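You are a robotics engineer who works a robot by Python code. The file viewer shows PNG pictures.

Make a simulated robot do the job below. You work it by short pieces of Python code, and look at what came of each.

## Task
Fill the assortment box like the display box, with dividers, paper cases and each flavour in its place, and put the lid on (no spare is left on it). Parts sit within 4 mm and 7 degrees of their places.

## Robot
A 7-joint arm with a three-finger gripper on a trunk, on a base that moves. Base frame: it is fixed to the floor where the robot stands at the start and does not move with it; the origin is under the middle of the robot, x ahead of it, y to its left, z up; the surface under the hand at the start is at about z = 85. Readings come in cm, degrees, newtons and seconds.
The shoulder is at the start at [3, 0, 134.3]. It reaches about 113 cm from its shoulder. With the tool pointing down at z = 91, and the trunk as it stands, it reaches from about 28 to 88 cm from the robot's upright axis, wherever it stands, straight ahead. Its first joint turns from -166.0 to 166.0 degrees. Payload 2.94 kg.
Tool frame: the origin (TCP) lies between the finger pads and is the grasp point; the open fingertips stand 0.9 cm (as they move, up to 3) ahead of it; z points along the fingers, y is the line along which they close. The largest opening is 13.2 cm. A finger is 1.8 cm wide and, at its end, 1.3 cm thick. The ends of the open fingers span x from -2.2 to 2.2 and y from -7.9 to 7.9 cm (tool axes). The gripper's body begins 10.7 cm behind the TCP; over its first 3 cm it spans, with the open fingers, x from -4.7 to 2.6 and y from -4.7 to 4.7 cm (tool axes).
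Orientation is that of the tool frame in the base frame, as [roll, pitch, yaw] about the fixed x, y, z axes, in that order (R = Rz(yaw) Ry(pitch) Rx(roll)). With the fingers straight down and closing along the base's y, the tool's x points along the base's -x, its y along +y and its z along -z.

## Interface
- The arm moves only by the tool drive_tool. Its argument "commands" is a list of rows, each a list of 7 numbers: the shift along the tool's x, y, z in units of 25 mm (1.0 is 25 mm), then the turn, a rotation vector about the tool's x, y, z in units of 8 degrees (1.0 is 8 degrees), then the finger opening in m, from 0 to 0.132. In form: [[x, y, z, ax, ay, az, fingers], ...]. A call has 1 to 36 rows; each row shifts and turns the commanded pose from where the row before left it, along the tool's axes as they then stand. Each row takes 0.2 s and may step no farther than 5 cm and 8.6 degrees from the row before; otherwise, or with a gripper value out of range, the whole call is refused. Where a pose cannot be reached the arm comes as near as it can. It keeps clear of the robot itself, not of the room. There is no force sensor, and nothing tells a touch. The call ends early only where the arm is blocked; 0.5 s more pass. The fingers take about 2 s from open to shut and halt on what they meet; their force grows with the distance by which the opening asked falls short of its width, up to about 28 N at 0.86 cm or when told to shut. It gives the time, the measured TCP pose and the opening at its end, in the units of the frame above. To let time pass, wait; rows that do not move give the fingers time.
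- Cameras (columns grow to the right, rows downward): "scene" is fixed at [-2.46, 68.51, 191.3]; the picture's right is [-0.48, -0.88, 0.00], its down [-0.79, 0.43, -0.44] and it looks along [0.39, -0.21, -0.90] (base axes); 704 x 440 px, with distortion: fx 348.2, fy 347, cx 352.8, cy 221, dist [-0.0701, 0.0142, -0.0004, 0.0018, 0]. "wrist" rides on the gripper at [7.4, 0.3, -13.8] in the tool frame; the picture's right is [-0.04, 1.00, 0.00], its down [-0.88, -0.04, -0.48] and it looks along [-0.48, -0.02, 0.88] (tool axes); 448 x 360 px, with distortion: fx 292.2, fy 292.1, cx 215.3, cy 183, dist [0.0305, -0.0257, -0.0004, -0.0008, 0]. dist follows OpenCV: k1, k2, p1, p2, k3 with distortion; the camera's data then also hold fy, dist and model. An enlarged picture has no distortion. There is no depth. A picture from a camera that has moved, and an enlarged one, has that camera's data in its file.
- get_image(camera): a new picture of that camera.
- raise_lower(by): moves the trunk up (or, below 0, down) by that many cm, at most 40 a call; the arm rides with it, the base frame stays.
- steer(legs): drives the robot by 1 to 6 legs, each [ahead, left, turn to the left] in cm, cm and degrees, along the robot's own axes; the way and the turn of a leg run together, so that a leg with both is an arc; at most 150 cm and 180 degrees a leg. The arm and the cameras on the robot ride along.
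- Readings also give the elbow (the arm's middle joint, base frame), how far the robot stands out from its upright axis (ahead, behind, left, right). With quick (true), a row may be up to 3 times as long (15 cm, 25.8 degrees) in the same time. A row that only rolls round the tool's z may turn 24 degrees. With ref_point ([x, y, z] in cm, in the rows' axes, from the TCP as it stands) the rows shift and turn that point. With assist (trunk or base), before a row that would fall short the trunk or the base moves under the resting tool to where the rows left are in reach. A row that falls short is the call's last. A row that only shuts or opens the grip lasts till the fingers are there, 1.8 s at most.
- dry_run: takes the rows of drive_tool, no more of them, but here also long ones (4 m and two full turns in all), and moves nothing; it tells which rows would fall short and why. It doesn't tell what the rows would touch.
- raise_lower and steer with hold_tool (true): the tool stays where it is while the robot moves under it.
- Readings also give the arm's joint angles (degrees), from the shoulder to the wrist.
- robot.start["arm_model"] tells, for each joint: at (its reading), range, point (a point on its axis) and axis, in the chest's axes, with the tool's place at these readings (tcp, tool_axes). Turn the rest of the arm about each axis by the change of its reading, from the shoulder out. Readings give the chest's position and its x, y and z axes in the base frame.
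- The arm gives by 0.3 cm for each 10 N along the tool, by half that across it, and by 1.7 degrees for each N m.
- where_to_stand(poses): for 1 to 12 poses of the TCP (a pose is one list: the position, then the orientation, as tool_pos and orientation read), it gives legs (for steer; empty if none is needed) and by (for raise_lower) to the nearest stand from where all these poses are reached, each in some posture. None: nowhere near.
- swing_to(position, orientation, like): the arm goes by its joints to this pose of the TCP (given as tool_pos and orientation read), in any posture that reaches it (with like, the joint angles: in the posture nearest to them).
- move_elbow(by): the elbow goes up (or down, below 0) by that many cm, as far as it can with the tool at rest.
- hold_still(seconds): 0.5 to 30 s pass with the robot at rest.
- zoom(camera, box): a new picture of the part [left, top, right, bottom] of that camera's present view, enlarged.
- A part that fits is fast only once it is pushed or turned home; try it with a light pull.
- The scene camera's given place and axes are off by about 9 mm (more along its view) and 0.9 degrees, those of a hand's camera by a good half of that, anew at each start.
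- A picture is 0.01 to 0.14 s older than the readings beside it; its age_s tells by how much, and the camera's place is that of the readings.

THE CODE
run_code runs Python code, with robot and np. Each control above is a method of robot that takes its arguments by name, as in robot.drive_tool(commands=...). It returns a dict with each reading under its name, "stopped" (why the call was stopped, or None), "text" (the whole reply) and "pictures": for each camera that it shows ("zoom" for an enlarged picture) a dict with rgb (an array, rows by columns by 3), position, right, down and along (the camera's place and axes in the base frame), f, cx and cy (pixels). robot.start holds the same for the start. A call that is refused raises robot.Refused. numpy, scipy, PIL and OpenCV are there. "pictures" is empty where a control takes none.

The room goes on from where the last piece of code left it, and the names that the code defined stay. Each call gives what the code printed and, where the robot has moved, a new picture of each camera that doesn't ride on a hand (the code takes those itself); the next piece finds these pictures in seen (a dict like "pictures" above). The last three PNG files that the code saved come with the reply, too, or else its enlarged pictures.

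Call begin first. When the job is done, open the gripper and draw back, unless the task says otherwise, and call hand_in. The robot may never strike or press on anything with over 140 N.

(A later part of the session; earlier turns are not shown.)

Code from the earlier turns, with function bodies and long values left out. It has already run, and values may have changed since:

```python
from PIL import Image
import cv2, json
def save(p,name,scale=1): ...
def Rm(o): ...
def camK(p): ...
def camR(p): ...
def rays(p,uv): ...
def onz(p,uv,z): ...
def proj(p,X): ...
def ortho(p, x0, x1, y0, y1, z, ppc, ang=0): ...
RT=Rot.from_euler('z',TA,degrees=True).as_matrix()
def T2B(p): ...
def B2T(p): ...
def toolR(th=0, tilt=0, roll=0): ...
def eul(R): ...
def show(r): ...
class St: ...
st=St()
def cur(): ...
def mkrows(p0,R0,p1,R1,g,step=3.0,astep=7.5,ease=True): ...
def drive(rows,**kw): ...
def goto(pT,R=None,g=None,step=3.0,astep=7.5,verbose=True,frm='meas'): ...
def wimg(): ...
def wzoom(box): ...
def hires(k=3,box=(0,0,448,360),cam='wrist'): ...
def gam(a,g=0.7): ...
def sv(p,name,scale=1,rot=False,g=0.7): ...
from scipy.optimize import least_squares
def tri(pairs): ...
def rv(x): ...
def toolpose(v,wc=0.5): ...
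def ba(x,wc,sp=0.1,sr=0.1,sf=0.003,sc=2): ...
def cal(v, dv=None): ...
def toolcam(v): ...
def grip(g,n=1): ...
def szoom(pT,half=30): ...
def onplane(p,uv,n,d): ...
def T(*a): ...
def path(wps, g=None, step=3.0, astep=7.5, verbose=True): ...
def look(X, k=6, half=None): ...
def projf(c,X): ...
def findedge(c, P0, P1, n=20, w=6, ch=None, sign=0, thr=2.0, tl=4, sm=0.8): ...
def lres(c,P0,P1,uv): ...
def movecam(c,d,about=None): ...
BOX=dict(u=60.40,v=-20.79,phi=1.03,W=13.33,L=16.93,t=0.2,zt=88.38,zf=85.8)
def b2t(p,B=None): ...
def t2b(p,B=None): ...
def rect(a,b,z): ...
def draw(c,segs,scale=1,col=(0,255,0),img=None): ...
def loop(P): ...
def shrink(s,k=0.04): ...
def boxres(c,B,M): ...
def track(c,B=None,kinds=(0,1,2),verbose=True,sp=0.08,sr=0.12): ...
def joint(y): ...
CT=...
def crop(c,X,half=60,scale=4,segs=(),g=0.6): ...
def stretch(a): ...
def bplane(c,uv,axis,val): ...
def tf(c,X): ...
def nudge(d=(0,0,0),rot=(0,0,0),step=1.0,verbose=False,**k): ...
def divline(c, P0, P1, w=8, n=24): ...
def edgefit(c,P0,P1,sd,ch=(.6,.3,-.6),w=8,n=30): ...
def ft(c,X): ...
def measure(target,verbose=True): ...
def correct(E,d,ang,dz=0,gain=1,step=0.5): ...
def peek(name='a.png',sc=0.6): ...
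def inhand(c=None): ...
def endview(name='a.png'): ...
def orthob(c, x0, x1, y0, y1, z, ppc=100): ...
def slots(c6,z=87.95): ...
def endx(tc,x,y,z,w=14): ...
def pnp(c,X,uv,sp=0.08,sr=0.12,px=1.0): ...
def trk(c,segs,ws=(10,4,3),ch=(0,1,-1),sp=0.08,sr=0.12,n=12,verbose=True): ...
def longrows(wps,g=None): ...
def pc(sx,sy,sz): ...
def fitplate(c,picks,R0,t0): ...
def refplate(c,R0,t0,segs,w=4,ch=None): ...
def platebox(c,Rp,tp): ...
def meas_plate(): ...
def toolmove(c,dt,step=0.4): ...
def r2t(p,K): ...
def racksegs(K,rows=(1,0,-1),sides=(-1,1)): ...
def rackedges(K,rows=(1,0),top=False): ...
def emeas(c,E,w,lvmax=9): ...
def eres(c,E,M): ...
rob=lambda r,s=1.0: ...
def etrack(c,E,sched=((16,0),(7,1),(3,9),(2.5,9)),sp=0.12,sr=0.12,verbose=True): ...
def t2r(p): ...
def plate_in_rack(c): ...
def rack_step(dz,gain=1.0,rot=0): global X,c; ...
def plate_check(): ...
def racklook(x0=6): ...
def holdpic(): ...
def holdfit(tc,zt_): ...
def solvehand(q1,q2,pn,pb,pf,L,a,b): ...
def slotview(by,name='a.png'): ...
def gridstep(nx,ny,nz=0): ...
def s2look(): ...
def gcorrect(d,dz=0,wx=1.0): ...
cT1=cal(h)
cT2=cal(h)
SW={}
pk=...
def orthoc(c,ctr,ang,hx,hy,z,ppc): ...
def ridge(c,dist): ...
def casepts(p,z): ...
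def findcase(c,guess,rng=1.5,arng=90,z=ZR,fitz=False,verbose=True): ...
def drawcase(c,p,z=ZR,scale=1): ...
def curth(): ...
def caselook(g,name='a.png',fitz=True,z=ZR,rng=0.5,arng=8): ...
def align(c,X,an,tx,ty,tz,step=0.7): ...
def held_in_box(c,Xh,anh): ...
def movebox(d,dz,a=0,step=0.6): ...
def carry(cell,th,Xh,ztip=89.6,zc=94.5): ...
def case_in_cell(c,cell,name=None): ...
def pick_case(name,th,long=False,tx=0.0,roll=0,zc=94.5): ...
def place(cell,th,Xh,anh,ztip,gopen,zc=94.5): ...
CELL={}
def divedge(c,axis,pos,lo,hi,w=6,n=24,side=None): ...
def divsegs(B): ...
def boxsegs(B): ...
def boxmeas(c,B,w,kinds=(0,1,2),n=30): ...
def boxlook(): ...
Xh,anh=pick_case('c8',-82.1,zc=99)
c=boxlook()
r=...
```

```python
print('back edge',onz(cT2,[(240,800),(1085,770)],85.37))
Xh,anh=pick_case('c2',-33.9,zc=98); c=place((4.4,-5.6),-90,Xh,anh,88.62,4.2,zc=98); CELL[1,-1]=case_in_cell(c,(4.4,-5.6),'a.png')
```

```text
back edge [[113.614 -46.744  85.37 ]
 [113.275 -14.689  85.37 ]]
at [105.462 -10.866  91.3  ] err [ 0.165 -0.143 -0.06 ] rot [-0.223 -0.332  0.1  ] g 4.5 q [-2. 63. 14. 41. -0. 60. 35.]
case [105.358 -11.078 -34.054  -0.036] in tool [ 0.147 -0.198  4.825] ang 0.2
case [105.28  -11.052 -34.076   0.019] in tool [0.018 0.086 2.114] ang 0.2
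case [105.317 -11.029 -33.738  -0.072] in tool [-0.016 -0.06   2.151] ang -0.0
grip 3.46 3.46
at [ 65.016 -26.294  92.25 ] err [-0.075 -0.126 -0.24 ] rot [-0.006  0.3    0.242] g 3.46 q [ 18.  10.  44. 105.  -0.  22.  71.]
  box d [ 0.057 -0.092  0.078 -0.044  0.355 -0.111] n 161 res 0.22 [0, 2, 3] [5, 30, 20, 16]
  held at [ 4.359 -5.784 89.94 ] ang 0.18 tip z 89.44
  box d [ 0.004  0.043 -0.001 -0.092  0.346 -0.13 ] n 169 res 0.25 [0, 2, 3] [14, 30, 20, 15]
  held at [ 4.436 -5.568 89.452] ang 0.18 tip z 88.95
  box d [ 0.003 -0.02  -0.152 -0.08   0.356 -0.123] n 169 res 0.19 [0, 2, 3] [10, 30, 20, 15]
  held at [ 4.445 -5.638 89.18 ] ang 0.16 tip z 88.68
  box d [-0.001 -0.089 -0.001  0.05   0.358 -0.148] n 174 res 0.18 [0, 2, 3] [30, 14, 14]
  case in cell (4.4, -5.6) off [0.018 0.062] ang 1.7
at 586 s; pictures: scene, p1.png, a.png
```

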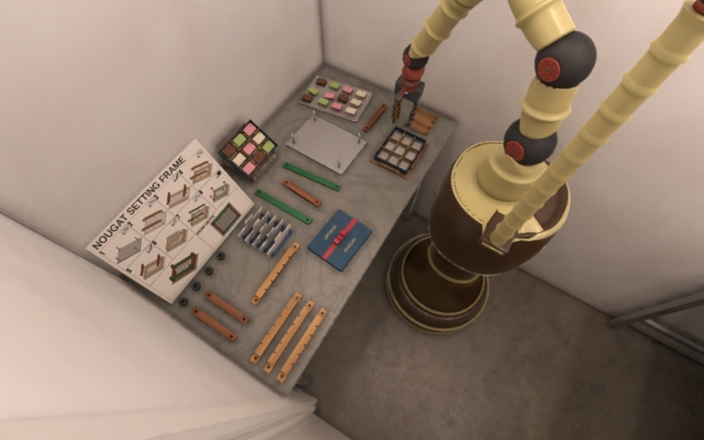

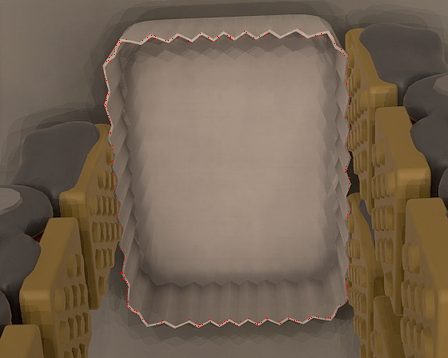

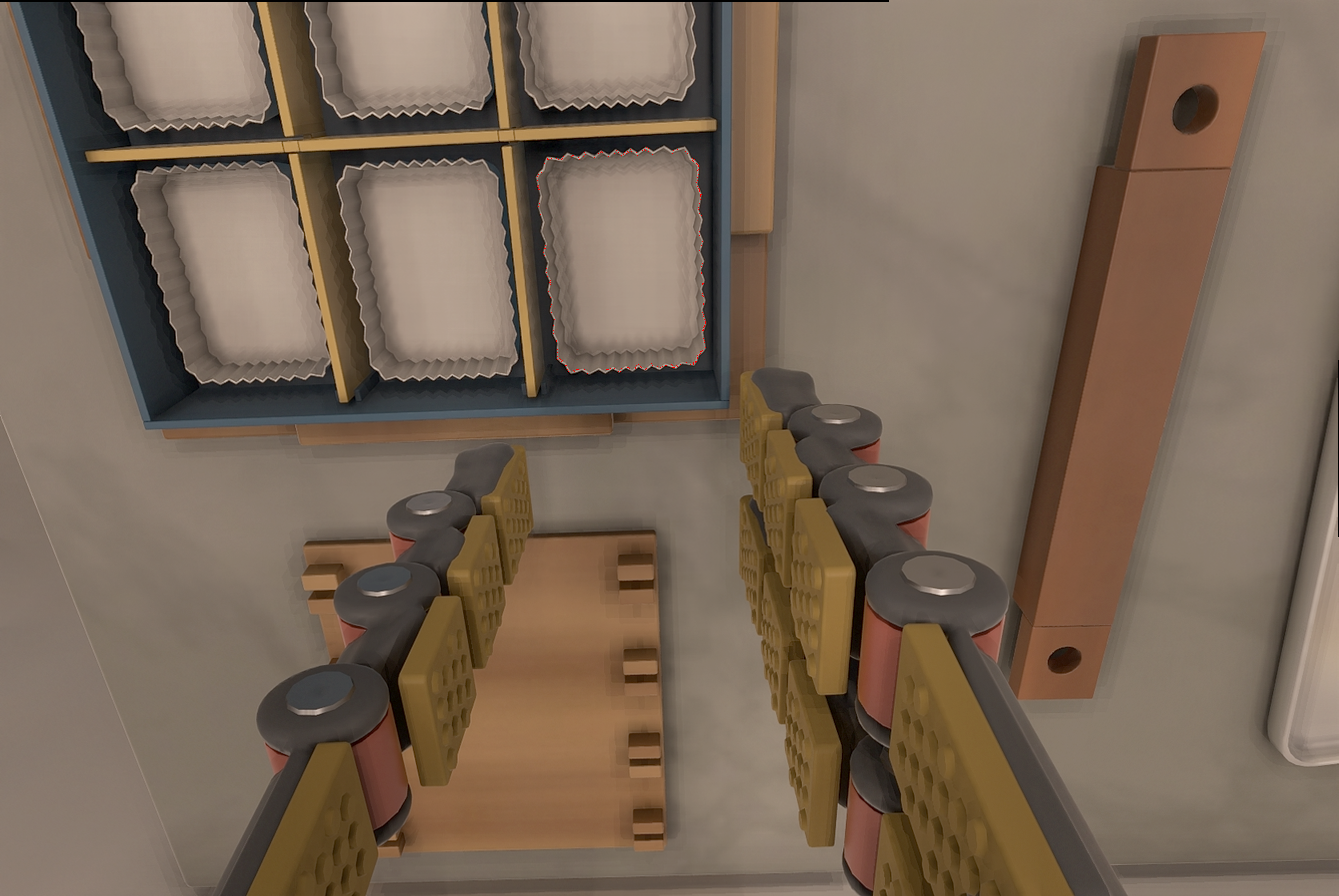

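```python
path([([61.5,-20.8,96],toolR(0))],g=13.2); grip(13.2); c=boxlook()
for i in (-1,0,1):
    for j in (-1,0,1): CELL[i,j]=case_in_cell(c,(4.4*i,5.6*j))
peek('b.png',0.8)
SL_,SW_,ZS=4.0,2.75,87.67
def sweetquad(p,z,L=None,W=None):
    L=L or SL_; W=W or SW_
    return np.array([[-L/2,-W/2,0],[-L/2,W/2,0],[L/2,W/2,0],[L/2,-W/2,0]])@rv([0,0,p[2]]).T+[p[0],p[1],z]
def findsweet(c,g,z=ZS,fitz=True,fitdim=False,ws=(0.35,0.12,0.06)):
    im=cv2.GaussianBlur(np.asarray(c['rgb']).astype(np.float32),(0,0),0.8)
    uv=projf(c,np.r_[sweetquad(g,z,1.6,1.0),[[g[0],g[1],z]]]); col=np.median([im[int(v_),int(u_)] for u_,v_ in uv],0)
    D=np.linalg.norm(im-col,axis=2); nr=im/np.maximum(im.sum(2,keepdims=True),1); Dc=np.linalg.norm(nr-col/col.sum(),axis=2)*col.sum()
    D=np.minimum(0.5*D+Dc,24)*8; q=dict(c); q['_f']=np.repeat(D[...,None],3,2).astype(np.float32)
    ppc=c['f']/np.linalg.norm(c['position']-[g[0],g[1],z]); p=np.array([g[0],g[1],g[2],0,SL_,SW_],float)
    for w in ws:
        Q=sweetquad(p,z+p[3],p[4],p[5]); M=[]
        for j,s in enumerate(loop(Q)):
            s=shrink(s,0.08); mid=(s[0]+s[1])/2; sg=np.sign(lres(c,*s,projf(c,[mid+0.05*(mid-Q.mean(0))]))[0])
            e=findedge(q,*s,20,w*ppc,ch=(1,0,0),sign=sg,thr=6,tl=2); M.append(e[:,1:])
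        def res(p):
            Q=loop(sweetquad(p,z+p[3],p[4],p[5])); return np.concatenate([lres(c,*Q[j],M[j]) for j in range(4) if len(M[j])])
        p=least_squares(lambda p:np.r_[rob(res(p),max(1,w*ppc/5)),p[3]/(0.3 if fitz else 1e-3),(p[4:]-[SL_,SW_])/(0.3 if fitdim else 1e-3)],p,x_scale=0.05).x
    return p,np.median(np.abs(res(p))),[len(m) for m in M]
def sweetlook(g,name='p1.png',z=ZS,**k):
    h=look(sweetquad(g,z,5,3.8),4); c=cal(h); p,r_,n=findsweet(c,g,z,**k)
    Image.fromarray(draw(c,loop(sweetquad(p,z+p[3],p[4],p[5])))).save(name)
    X=tf(c,[p[0],p[1],z+p[3]]); ax=(rv([0,0,p[2]])[:,0])@c['Rt']; an=(np.degrees(np.arctan2(ax[1],ax[0]))+45)%90-45
    print('sweet',p,'res %.2f'%r_,n,'in tool',X,'ang %.1f'%an); return c,p,X,an
for k_ in ('b1','p2','g2','p3'): print(k_,findsweet(cT2,SW[k_],fitz=False,fitdim=True))
g=SW['w3']
path([([66,-22,97],None),([g[0],g[1],97],toolR(g[2])),([g[0],g[1],92.5],None)],g=3.7,step=2.5)
c,p,X,an=sweetlook(g,'a.png',fitz=False,fitdim=True)
```

```text
at [ 61.5 -20.8  96. ] err [-0.093 -0.081 -0.13 ] rot [-0.2  0.1  0.2] g 13.18 q [ 12.   1.  44. 114.  -0.  22. -12.]
  box d [ 0.036 -0.005 -0.006  0.071 -0.013 -0.027] n 358 res 0.20 [0, 1, 2, 3] [30, 30, 30, 30]
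  case in cell (-4.4, -5.6) off [0.052 0.119] ang 1.2
  case in cell (-4.4, 0.0) off [-0.063 -0.004] ang 0.5
  case in cell (-4.4, 5.6) off [0.081 0.118] ang -0.6
  case in cell (0.0, -5.6) off [0.104 0.018] ang 0.1
  case in cell (0.0, 0.0) off [0.142 0.058] ang 0.8
  case in cell (0.0, 5.6) off [ 0.112 -0.097] ang 0.9
  case in cell (4.4, -5.6) off [0.081 0.057] ang 1.8
  case in cell (4.4, 0.0) off [-0.071  0.059] ang 0.8
  case in cell (4.4, 5.6) off [ 0.01  -0.006] ang 0.4
b1 (array([ 93.674, -31.889,   1.948,  -0.   ,   3.986,   2.765]), np.float64(0.08956726421078876), [20, 20, 20, 20])
p2 (array([ 93.102, -26.563,  10.473,  -0.   ,   3.96 ,   2.724]), np.float64(0.043615306778029744), [20, 20, 20, 20])
g2 (array([ 99.163, -25.664,   5.479,  -0.   ,   3.942,   2.718]), np.float64(0.07594376299523883), [20, 20, 20, 20])
p3 (array([ 99.044, -29.894,  22.453,  -0.   ,   3.96 ,   2.736]), np.float64(0.12969511913925186), [20, 20, 20, 20])
at [ 87.051 -27.42   92.5  ] err [ 0.07  -0.201  0.07 ] rot [-0.016  0.099  0.034] g 3.68 q [ 13.  34.  31.  74.   0.  40. -22.]
sweet [ 86.964 -27.454   9.455   0.      3.993   2.768] res 0.12 [20, 20, 20, 20] in tool [0.128 0.198 4.886] ang -0.5
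at 593 s; pictures: scene, b.png, a.png
```

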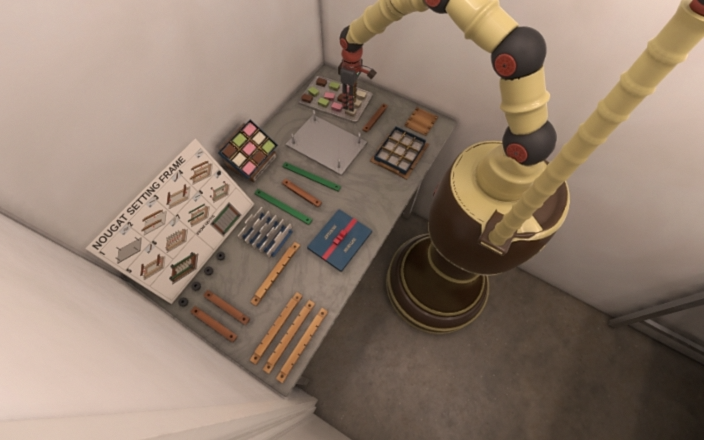

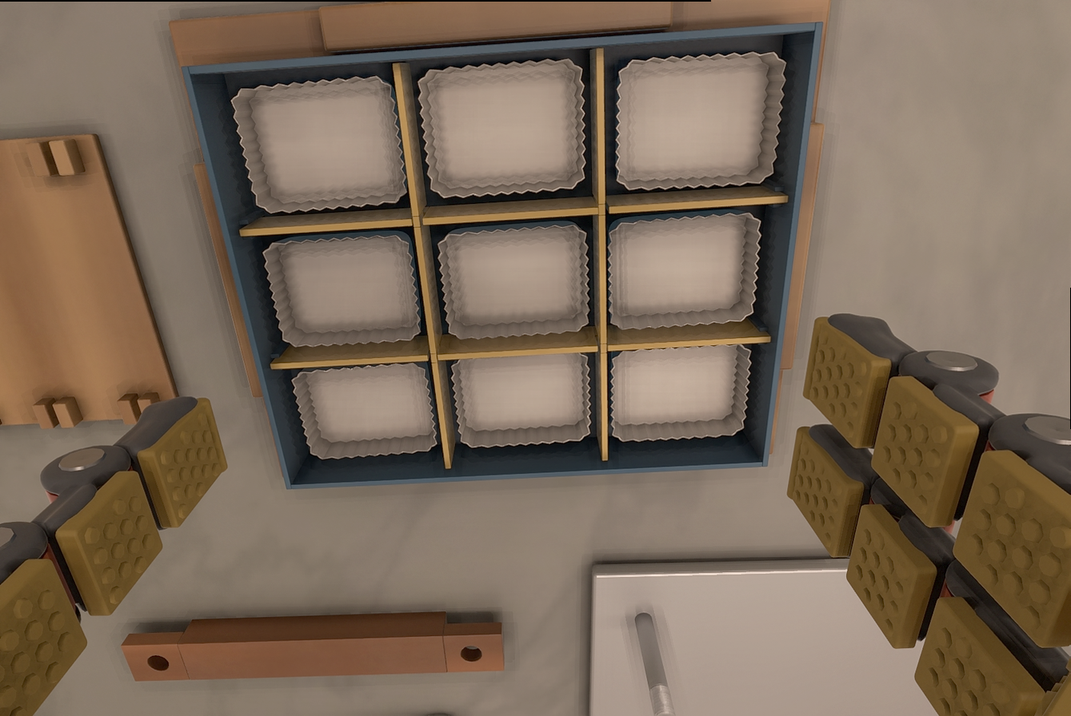

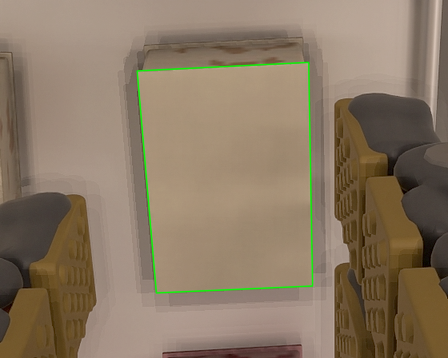

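```python
cW=c
for nm,cc in (('now',cW),('T1',cT1),('v0',CT[0]),('v1',CT[1])):
    pp,r_,n=findsweet(cc,SW['w3'],ZS,fitz=False,fitdim=True,ws=(0.35,0.15,0.12)); d_=np.array([pp[0],pp[1],ZS])-cc['position']; print(nm,pp,'%.2f'%r_,n,'dxy/dz',d_[:2]/d_[2])
n_=np.array([np.cos(np.radians(9.45)),np.sin(np.radians(9.45)),0]); P0=np.array([86.964,-27.454,ZS])-n_*2.0
print('foot',onplane(cW,[(222,41)],n_,n_@P0),onplane(CT[1],[(402,904)],n_,n_@(P0+[0.08,0,0])))
q=crop(CT[1],[86.5,-27.4,87],70,5); sv(q,'a.png')
```

```text
now [ 86.964 -27.454   9.454   0.      3.994   2.768] 0.13 [20, 20, 20, 20] dxy/dz [-0.375 -0.044]
T1 [ 87.029 -27.454   9.493  -0.      3.97    2.743] 0.11 [20, 20, 20, 20] dxy/dz [-0.245 -0.083]
v0 [ 86.718 -27.273   9.502  -0.      3.882   2.701] 0.04 [20, 20, 20, 20] dxy/dz [-1.117  0.227]
v1 [ 86.696 -27.239   9.547  -0.      3.902   2.713] 0.05 [20, 20, 20, 20] dxy/dz [-1.327  0.471]
foot [[ 84.993 -27.794  86.046]] [[ 85.009 -27.411  85.781]]
at 593 s; pictures: a.png
```

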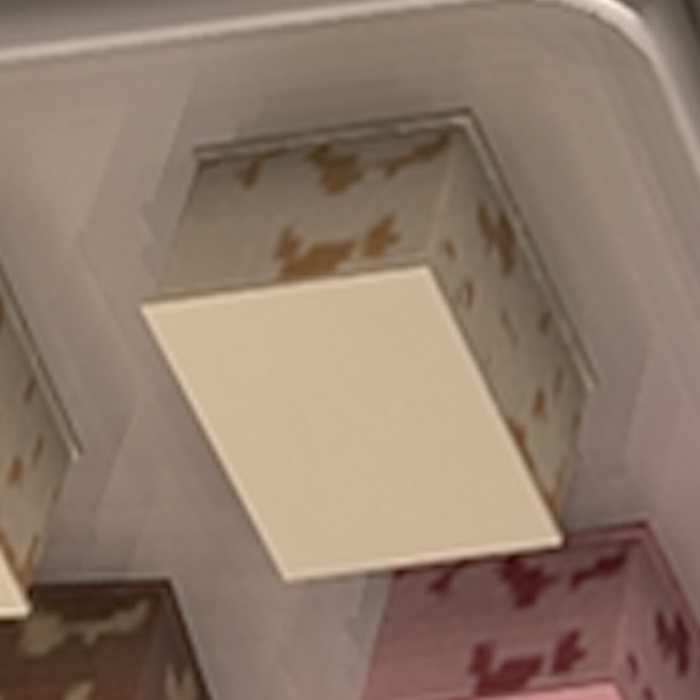

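```python
ZS=87.35; SL_,SW_=4.06,2.81
def sweetlook(g,name='p1.png',z=None,**k):
    z=z or ZS
    h=look(sweetquad(g,z,5,3.8),4); c=cal(h); p,r_,n=findsweet(c,g,z,**k)
    Image.fromarray(draw(c,loop(sweetquad(p,z+p[3],p[4],p[5])))).save(name)
    X=tf(c,[p[0],p[1],z+p[3]]); ax=(rv([0,0,p[2]])[:,0])@c['Rt']; an=(np.degrees(np.arctan2(ax[1],ax[0]))+45)%90-45
    print('sweet',p[:4],'res %.2f'%r_,n,'in tool',X,'ang %.1f'%an); st.fit=(r_,n); return c,p,X,an
for k_,(c_,pts) in pk.items():
    X=onz(c_,pts,ZS); SW[k_]=(X.mean(0)[0],X.mean(0)[1],SW[k_][2])
c,p,X,an=sweetlook(SW['w3'])
align(c,X,an,0,-0.05,2.05); c,p,X,an=sweetlook(p[:3],'a.png')
w=grip(2.5,3); nudge([0,0,0.4],step=0.2); c,p,X,an=sweetlook(p[:3],'b.png',z=ZS+0.4); print(w,st.last['grip_width'])
```

```text
sweet [ 87.079 -27.441   9.447   0.012] res 0.18 [20, 20, 20, 20] in tool [0.012 0.193 5.194] ang -0.5
sweet [ 87.039 -27.433   9.466  -0.01 ] res 0.55 [20, 20, 20, 20] in tool [-0.08  -0.221  1.965] ang -0.5
sweet [ 87.138 -27.383   9.287  -0.175] res 0.41 [17, 3, 20, 10] in tool [-0.162 -0.07   2.068] ang -0.4
2.84 2.84
at 597 s; pictures: scene, p1.png, a.png, b.png
```

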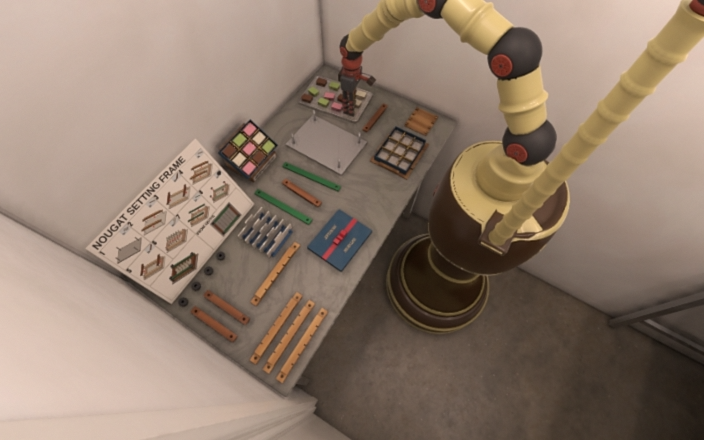

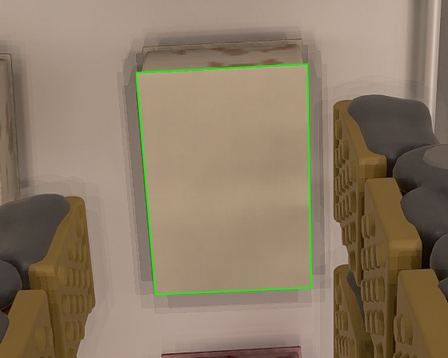

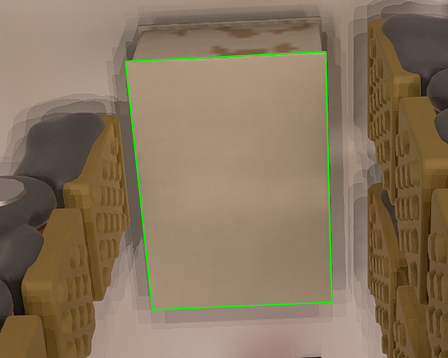

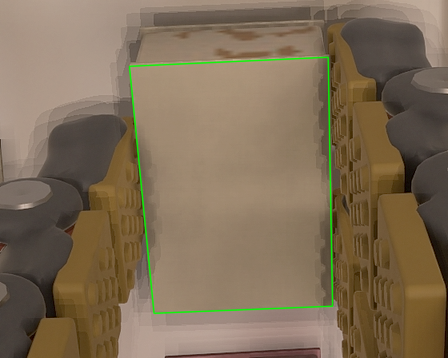

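```python
ZT=87.85
def sweet_in_cell(c,cell,name=None):
    g=b2t([cell[0],cell[1],0]); p,r_,n=findsweet(c,[g[0],g[1],91],ZT,fitz=True)
    P=t2b([p[0],p[1],0]); print('  sweet in cell',cell,'off',P[:2]-cell,'ang %.1f top z %.2f res %.2f'%(p[2]-90-BOX['phi'],ZT+p[3],r_),n)
    if name: Image.fromarray(draw(c,loop(sweetquad(p,ZT+p[3])))).save(name)
    return P[:2],p[2]-90-BOX['phi']
def put_sweet(ij,th,Xh,ztip,gopen):
    nom=np.array([4.4*ij[0],5.6*ij[1]]); tgt=nom+0.8*(CELL[ij][0]-nom)
    c=place(tgt,th+0.5*CELL[ij][1],Xh,-0.3+0.5*CELL[ij][1],ztip,gopen,zc=98); return sweet_in_cell(c,nom,'a.png')
Xh=np.array([-0.14,-0.06,2.0]); RES={}
RES[0,1]=put_sweet((0,1),-90,Xh,88.1,3.5)
```

```text
at [ 60.497 -15.128  92.25 ] err [-0.015 -0.115 -0.04 ] rot [-0.1   -0.003 -0.019] g 2.81 q [  3.   2.  47. 114.  -0.  16.  86.]
  box d [-0.014 -0.097  0.006 -0.132  0.133 -0.091] n 140 res 0.17 [0, 1, 2] [4, 17, 22, 13]
  held at [ 0.114  5.383 90.276] ang 0.15 tip z 89.63
  box d [ 0.031 -0.131  0.087 -0.108  0.101 -0.06 ] n 142 res 0.19 [0, 1, 2] [10, 17, 19, 10]
  held at [ 0.012  5.484 89.035] ang 0.14 tip z 88.38
  box d [ 0.007 -0.096  0.023 -0.083  0.106 -0.054] n 141 res 0.20 [0, 1, 2] [10, 17, 18, 12]
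  held at [ 0.132  5.569 88.736] ang 0.16 tip z 88.09
  box d [ 0.015 -0.079  0.056 -0.149  0.148 -0.071] n 235 res 0.13 [0, 1, 2, 3] [24, 14, 25, 21]
  sweet in cell [0.  5.6] off [0.139 0.022] ang 0.5 top z 87.52 res 0.08 [20, 20, 20, 20]
at 611 s; pictures: scene, a.png
```

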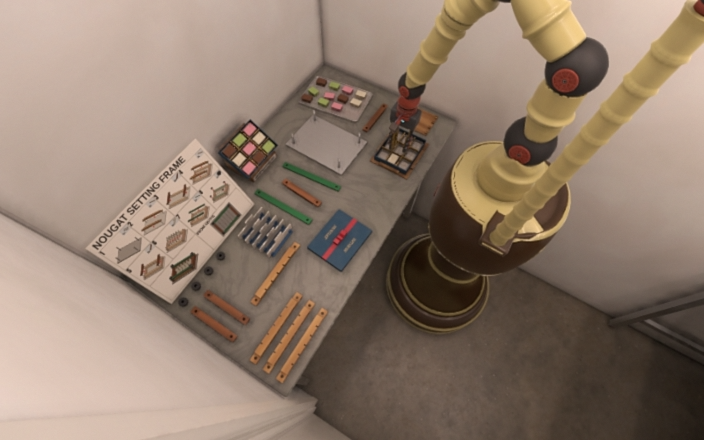

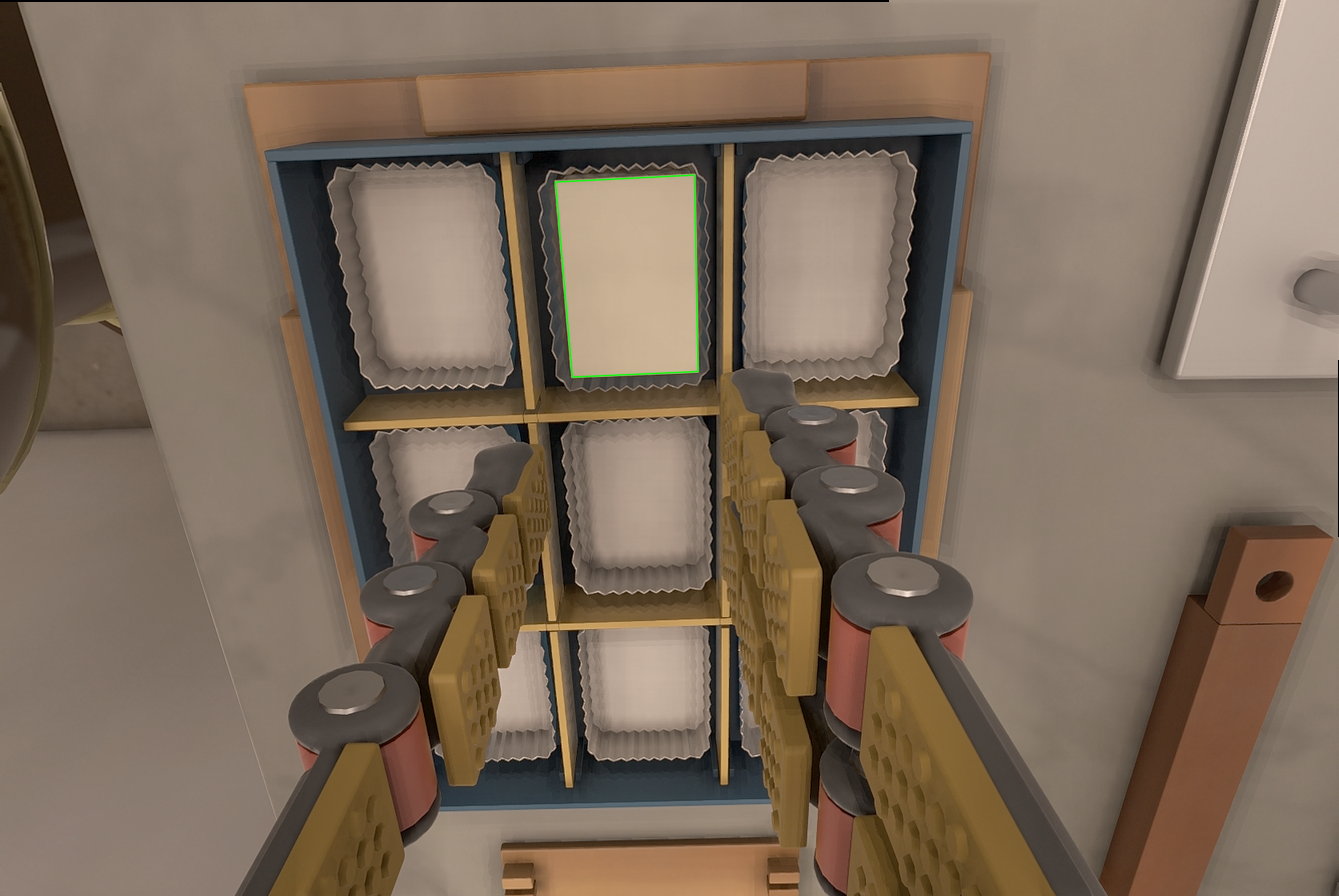

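```python
import inspect
r=robot.get_image(camera='scene'); Image.fromarray(np.asarray(r['pictures']['scene']['rgb'])).resize((1408,880)).save('s.png')
```

```text
at 611 s; pictures: s.png
```

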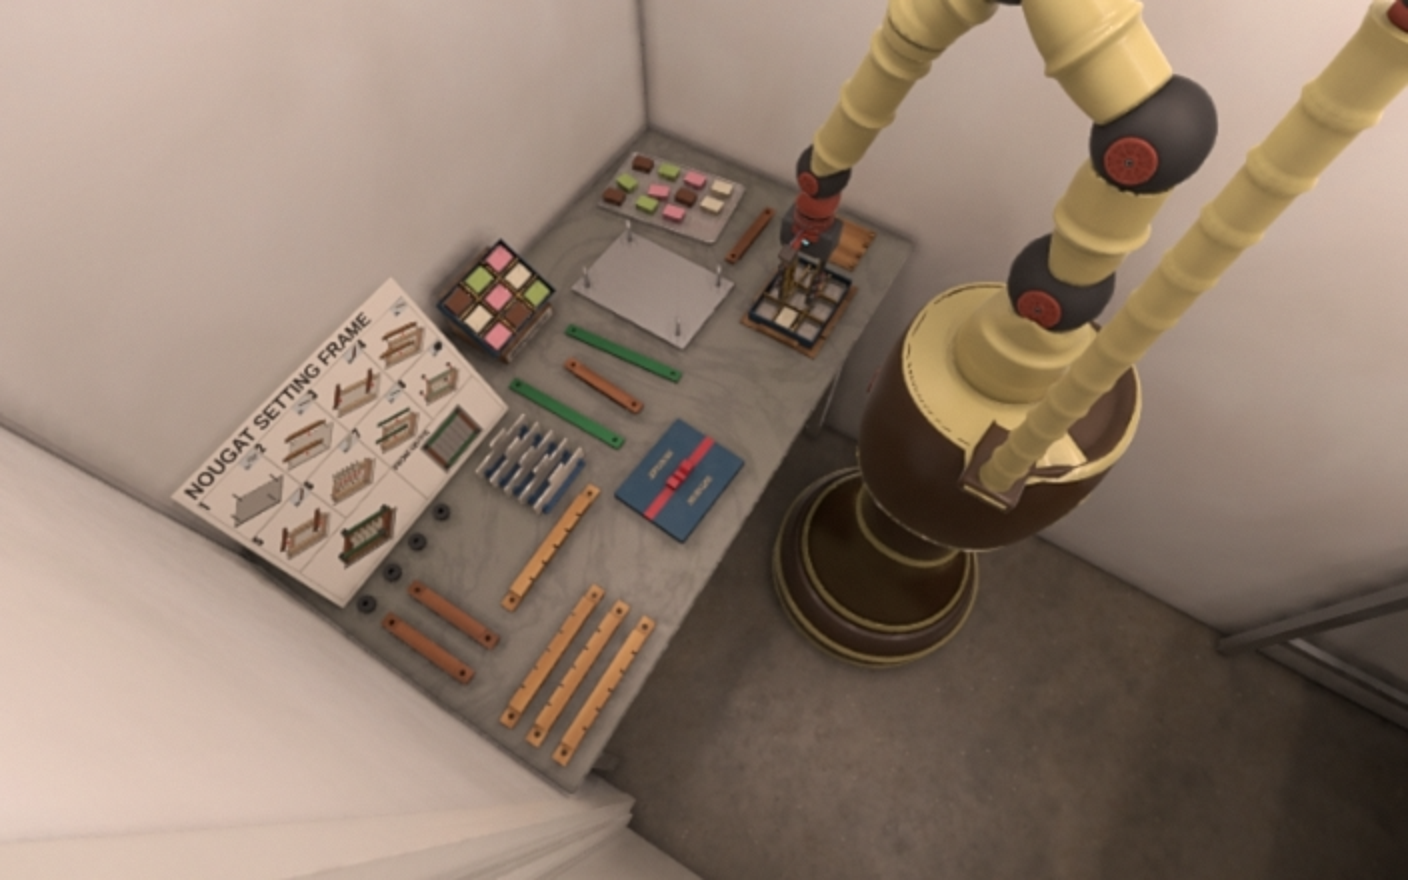

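```python
def approach(k,long=False,g=None,zc=97.5,z=92.5,tx=0.0):
    u,v,a=SW[k]; th=a-90 if long else a; g=g or (4.8 if long else 3.7)
    p0=B2T(st.p); Rr=toolR(th); P=np.array([u,v,0])-(RT.T@Rr)[:,0]*tx
    path([([p0[0],p0[1],max(zc,p0[2])],None),([P[0],P[1],zc],Rr),([P[0],P[1],z],None)],g=g,step=2.5)
    return sweetlook(SW[k])
c,p,X,an=approach('w2')
sv(look([[88,-38,87],[88,-27,87],[84,-32,87],[95,-32,87]],3),'a.png',0.7)
```

```text
at [ 87.908 -32.668  92.5  ] err [-0.066 -0.265  0.02 ] rot [ 0.018 -0.199  0.257] g 3.7 q [ 17.  36.  30.  71.   0.  42. -23.]
sweet [ 87.716 -32.775   5.45    0.061] res 0.22 [20, 20, 20, 20] in tool [0.178 0.14  5.083] ang -0.2
at 616 s; pictures: scene, p1.png, a.png
```

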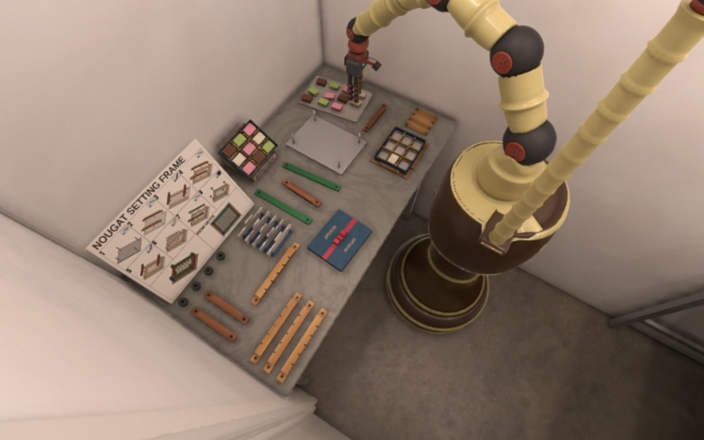

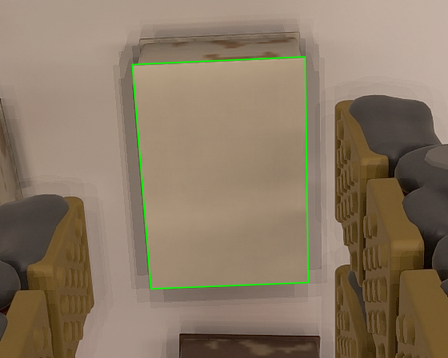

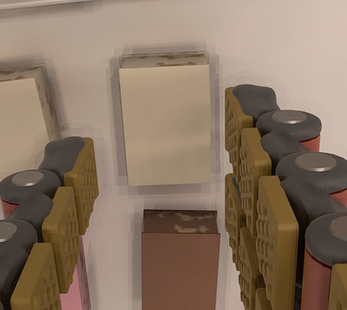

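```python
def lowerto(c,p,X,an,tx=0.0):
    align(c,X,an,tx,-0.05,3.2); drive([[0,0,0,0,0,0,st.g]])
    c,p,X,an=sweetlook(p[:3]); print('   err',B2T(cur()[0]-st.p))
    assert abs(X[1]+0.05)<0.3 and abs(an)<3 and abs(X[0]-tx)<0.4
    align(c,X,an,tx,-0.05,2.05,step=0.5); drive([[0,0,0,0,0,0,st.g]])
    c,p2,X,an=sweetlook(p[:3]); print('   err',B2T(cur()[0]-st.p), 'TCP',B2T(cur()[0]))
    return c,p2,X,an
c,p,X,an=lowerto(c,p,X,an)
```

```text
sweet [ 87.771 -32.731   5.586  -0.019] res 0.29 [19, 18, 20, 20] in tool [-0.036 -0.119  3.248] ang -0.4
   err [-0.019 -0.104  0.013]
sweet [ 87.721 -32.674   5.576   0.044] res 0.54 [19, 20, 20, 20] in tool [-0.094 -0.012  2.102] ang -0.3
   err [-0.125 -0.098  0.101] TCP [ 87.644 -32.657  89.52 ]
at 620 s; pictures: scene, p1.png
```

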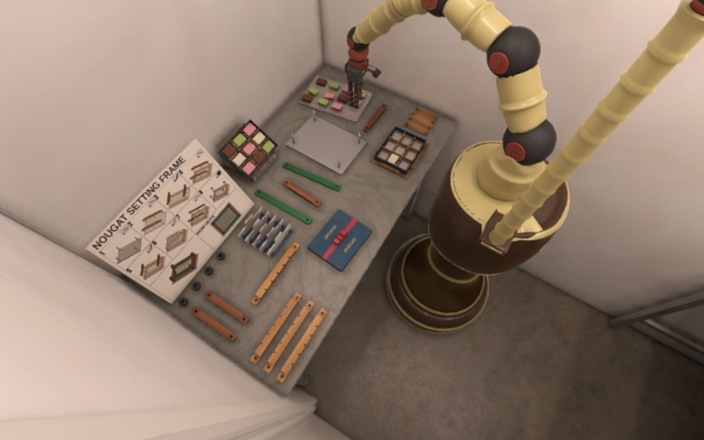

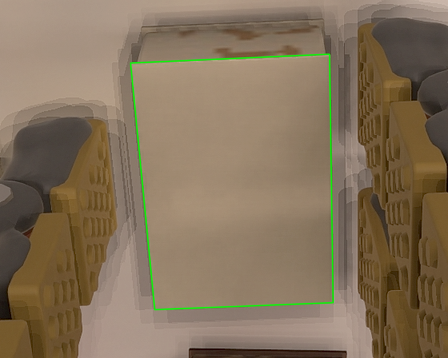

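```python
gridstep(0,0,-1); print(B2T(cur()[0]))
print(grip(2.5,3)); nudge([0,0,0.4],step=0.2); print(st.last['grip_width'])
c,p2,X2,an2=sweetlook(p[:3],z=ZS+0.4)
```

```text
[ 87.769 -32.66   89.39 ]
2.86
2.86
sweet [ 88.    -32.884   8.605  -0.17 ] res 1.22 [19, 9, 19, 6] in tool [-0.141 -0.161  2.166] ang -3.4
at 623 s; pictures: scene, p1.png
```

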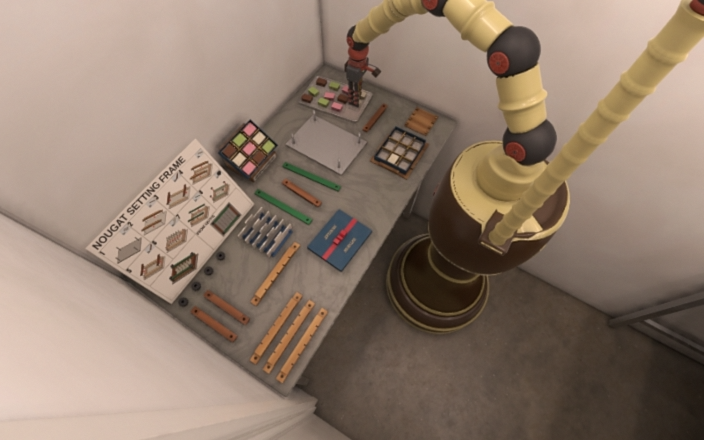

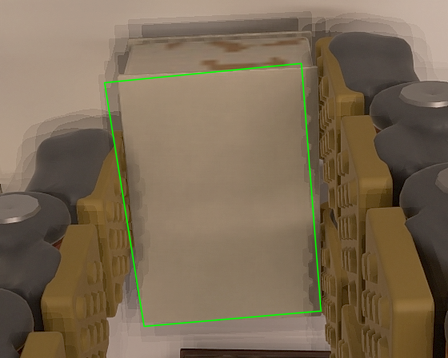

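```python
RES[(0,-1)]=put_sweet((0,-1),-90,np.array([-0.03,-0.06,2.0]),88.1,3.5)
```

```text
at [ 60.698 -26.345  92.25 ] err [-0.197  0.017  0.02 ] rot [ 0.102 -0.098  0.185] g 2.77 q [ 20.   5.  46. 110.   0.  18.  68.]
  box d [ 0.094 -0.12  -0.064 -0.073  0.237 -0.032] n 151 res 0.13 [0, 2, 3] [1, 30, 15, 13]
  held at [ 0.052 -5.718 90.248] ang 0.39 tip z 89.60
  box d [ 0.007 -0.022  0.084 -0.041  0.224 -0.099] n 171 res 0.19 [0, 2, 3] [7, 30, 15, 12]
  held at [ 0.128 -5.544 89.063] ang -0.10 tip z 88.41
  box d [ 0.051 -0.064 -0.045 -0.043  0.215 -0.098] n 165 res 0.16 [0, 2, 3] [3, 30, 15, 12]
  held at [ 0.09  -5.641 88.756] ang -0.11 tip z 88.11
  box d [ 0.091 -0.058 -0.008  0.145  0.147 -0.1  ] n 163 res 0.28 [0, 2, 3] [30, 14, 13]
  sweet in cell [ 0.  -5.6] off [ 0.046 -0.07 ] ang -0.1 top z 87.50 res 0.18 [20, 20, 20, 20]
at 637 s; pictures: scene, a.png
```

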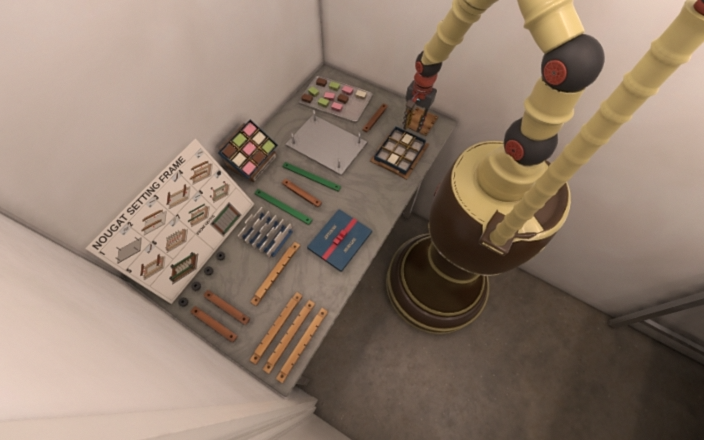

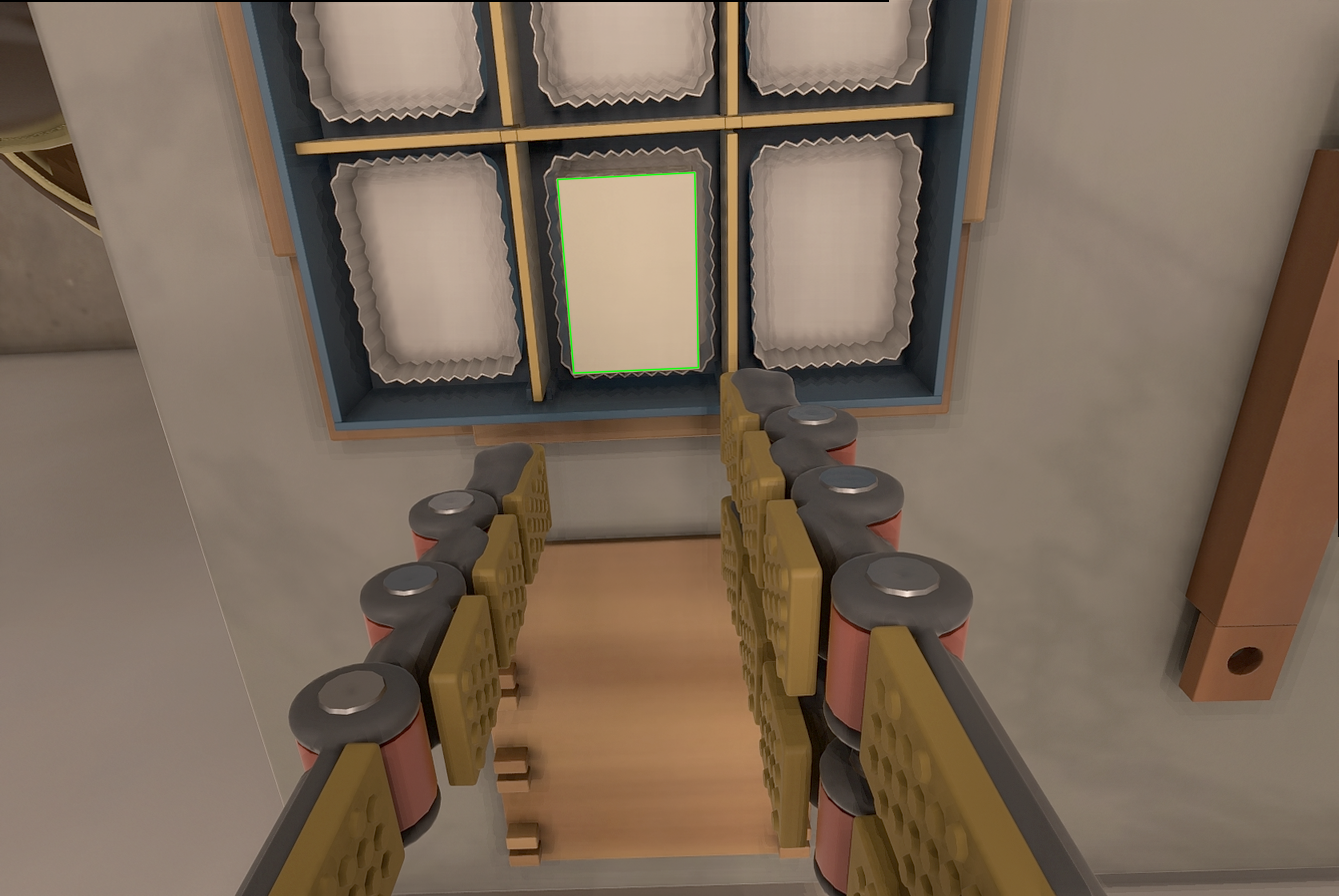

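```python
c,p,X,an=approach('p2'); Image.open('p1.png').save('a.png')
c,p,X,an=lowerto(c,p,X,an)
```

```text
at [ 93.157 -26.505  92.5  ] err [ 0.076 -0.21  -0.01 ] rot [-0.197 -0.035 -0.248] g 3.69 q [ 11.  42.  27.  65.  -0.  46. -21.]
sweet [ 93.182 -26.591  10.318  -0.089] res 0.17 [20, 20, 20, 20] in tool [-0.022  0.064  5.193] ang -0.2
sweet [ 93.197 -26.572  10.467   0.023] res 0.42 [20, 20, 20, 20] in tool [ 0.02  -0.06   3.198] ang -0.3
   err [ 0.032 -0.135  0.114]
sweet [ 93.304 -26.564  10.452   0.009] res 0.39 [20, 20, 20, 20] in tool [-0.002 -0.121  2.096] ang -0.3
   err [ 0.107 -0.117  0.112] TCP [ 93.249 -26.528  89.47 ]
at 644 s; pictures: scene, a.png, p1.png
```

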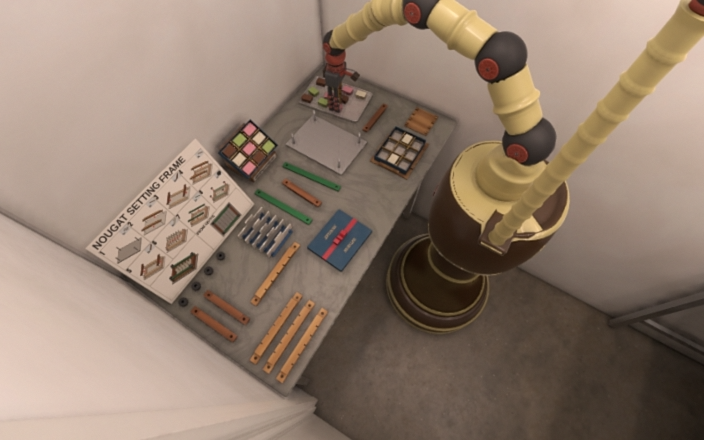

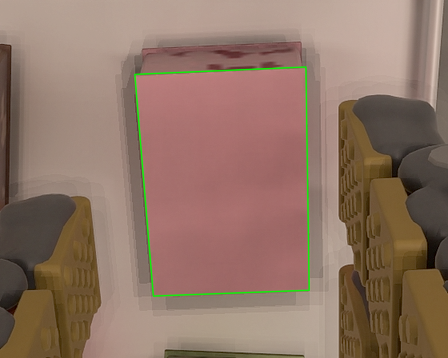

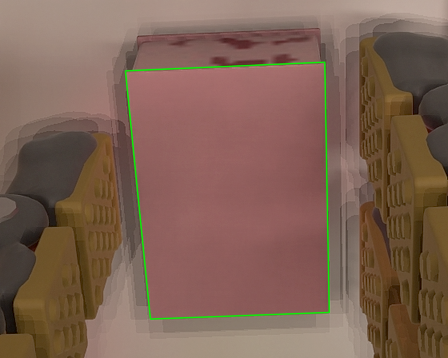

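```python
def closeon(p,gc):
    gridstep(0,0,-1 if B2T(cur()[0])[2]>89.44 else 0); c,p1,X,an=sweetlook(p[:3])
    print(grip(gc,3)); nudge([0,0,0.4],step=0.2); print(st.last['grip_width'])
    c,p2,X2,an2=sweetlook(p[:3],z=ZS+0.4)
    return X,X2
X1,X2=closeon(p,2.5)
```

```text
sweet [ 93.222 -26.592  10.435  -0.05 ] res 0.40 [20, 20, 20, 20] in tool [-0.039 -0.147  2.036] ang -0.3
2.8
2.8
sweet [ 93.165 -26.624  10.489   0.076] res 0.19 [20, 2, 20, 11] in tool [ 0.007 -0.052  1.892] ang -0.3
at 648 s; pictures: scene, p1.png
```

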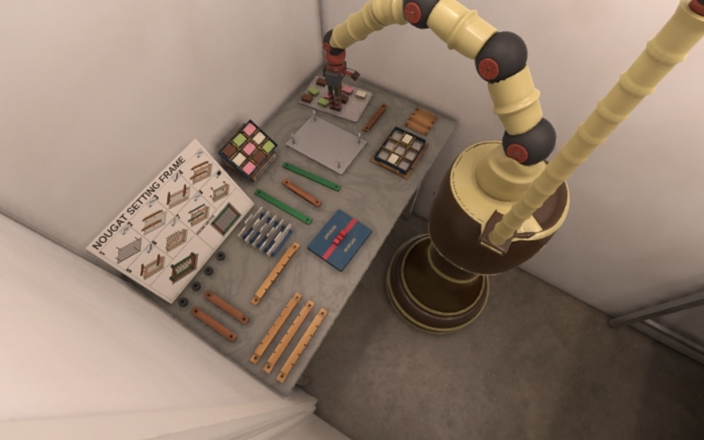

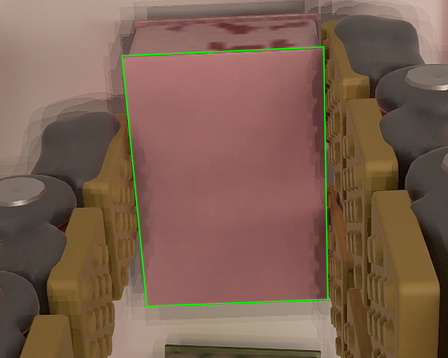

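```python
RES[(0,0)]=put_sweet((0,0),-90,np.array([-0.03,-0.06,2.0]),88.1,3.5)
```

```text
at [ 60.625 -20.713  92.25 ] err [ 0.    -0.121 -0.13 ] rot [-0.097 -0.103  0.056] g 2.8 q [ 12.   3.  48. 112.   0.  17.  76.]
  box d [ 0.055 -0.004  0.049 -0.071  0.201 -0.084] n 203 res 0.17 [0, 1, 2, 3] [30, 3, 21, 15]
  held at [ 0.191 -0.125 90.189] ang 0.15 tip z 89.54
  box d [ 0.066 -0.195  0.002 -0.045  0.207 -0.073] n 222 res 0.16 [0, 1, 2, 3] [30, 10, 21, 13]
  held at [ 0.022  0.065 89.061] ang 0.16 tip z 88.41
  box d [ 0.064 -0.106 -0.077 -0.076  0.244 -0.102] n 214 res 0.16 [0, 1, 2, 3] [30, 10, 20, 15]
  held at [ 0.175  0.018 88.78 ] ang 0.18 tip z 88.13
  box d [ 0.098 -0.118 -0.01  -0.034  0.203 -0.107] n 210 res 0.14 [0, 2, 3] [30, 25, 18, 16]
  sweet in cell [0. 0.] off [ 0.166 -0.054] ang 0.2 top z 87.55 res 0.17 [17, 17, 20, 20]
at 662 s; pictures: scene, a.png
```

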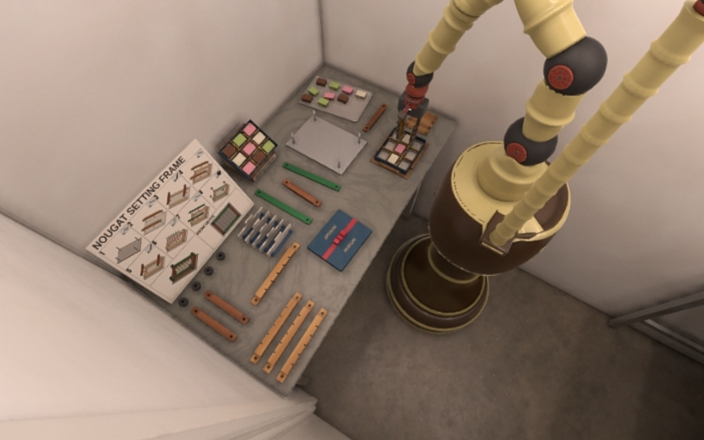

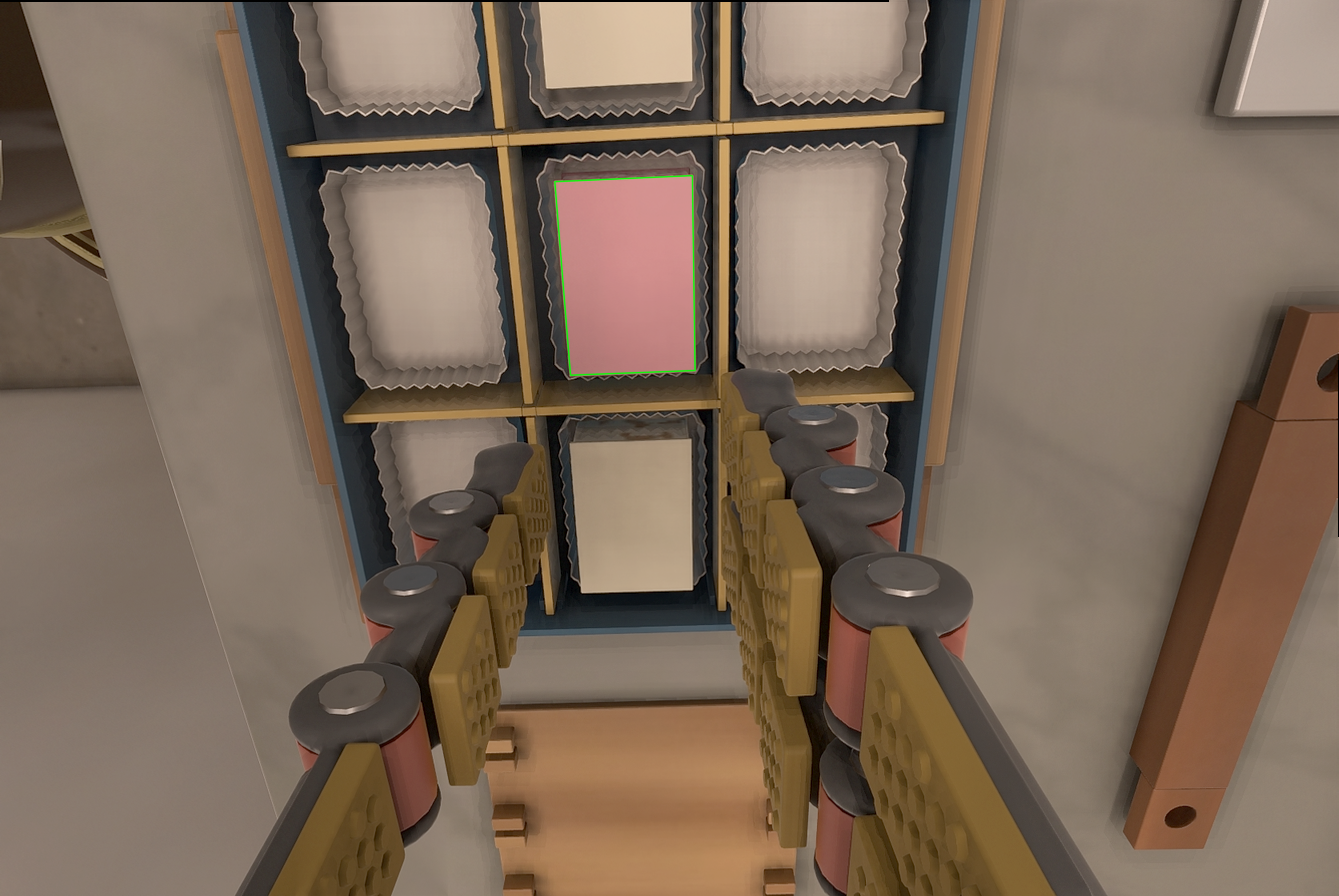

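```python
c,p,X,an=approach('g2',long=True,tx=-0.35)
sv(hires(2,(0,0,448,300))['rgb'],'a.png',1)
```

```text
at [ 99.307 -25.207  92.5  ] err [0.056 0.01  0.17 ] rot [-0.289 -0.127 -0.251] g 4.79 q [ 9. 51. 22. 54. -0. 53. 76.]
sweet [ 99.262 -25.632   5.446  -0.154] res 0.34 [20, 20, 20, 20] in tool [-0.404 -0.046  5.434] ang -0.3
at 667 s; pictures: scene, p1.png, a.png
```

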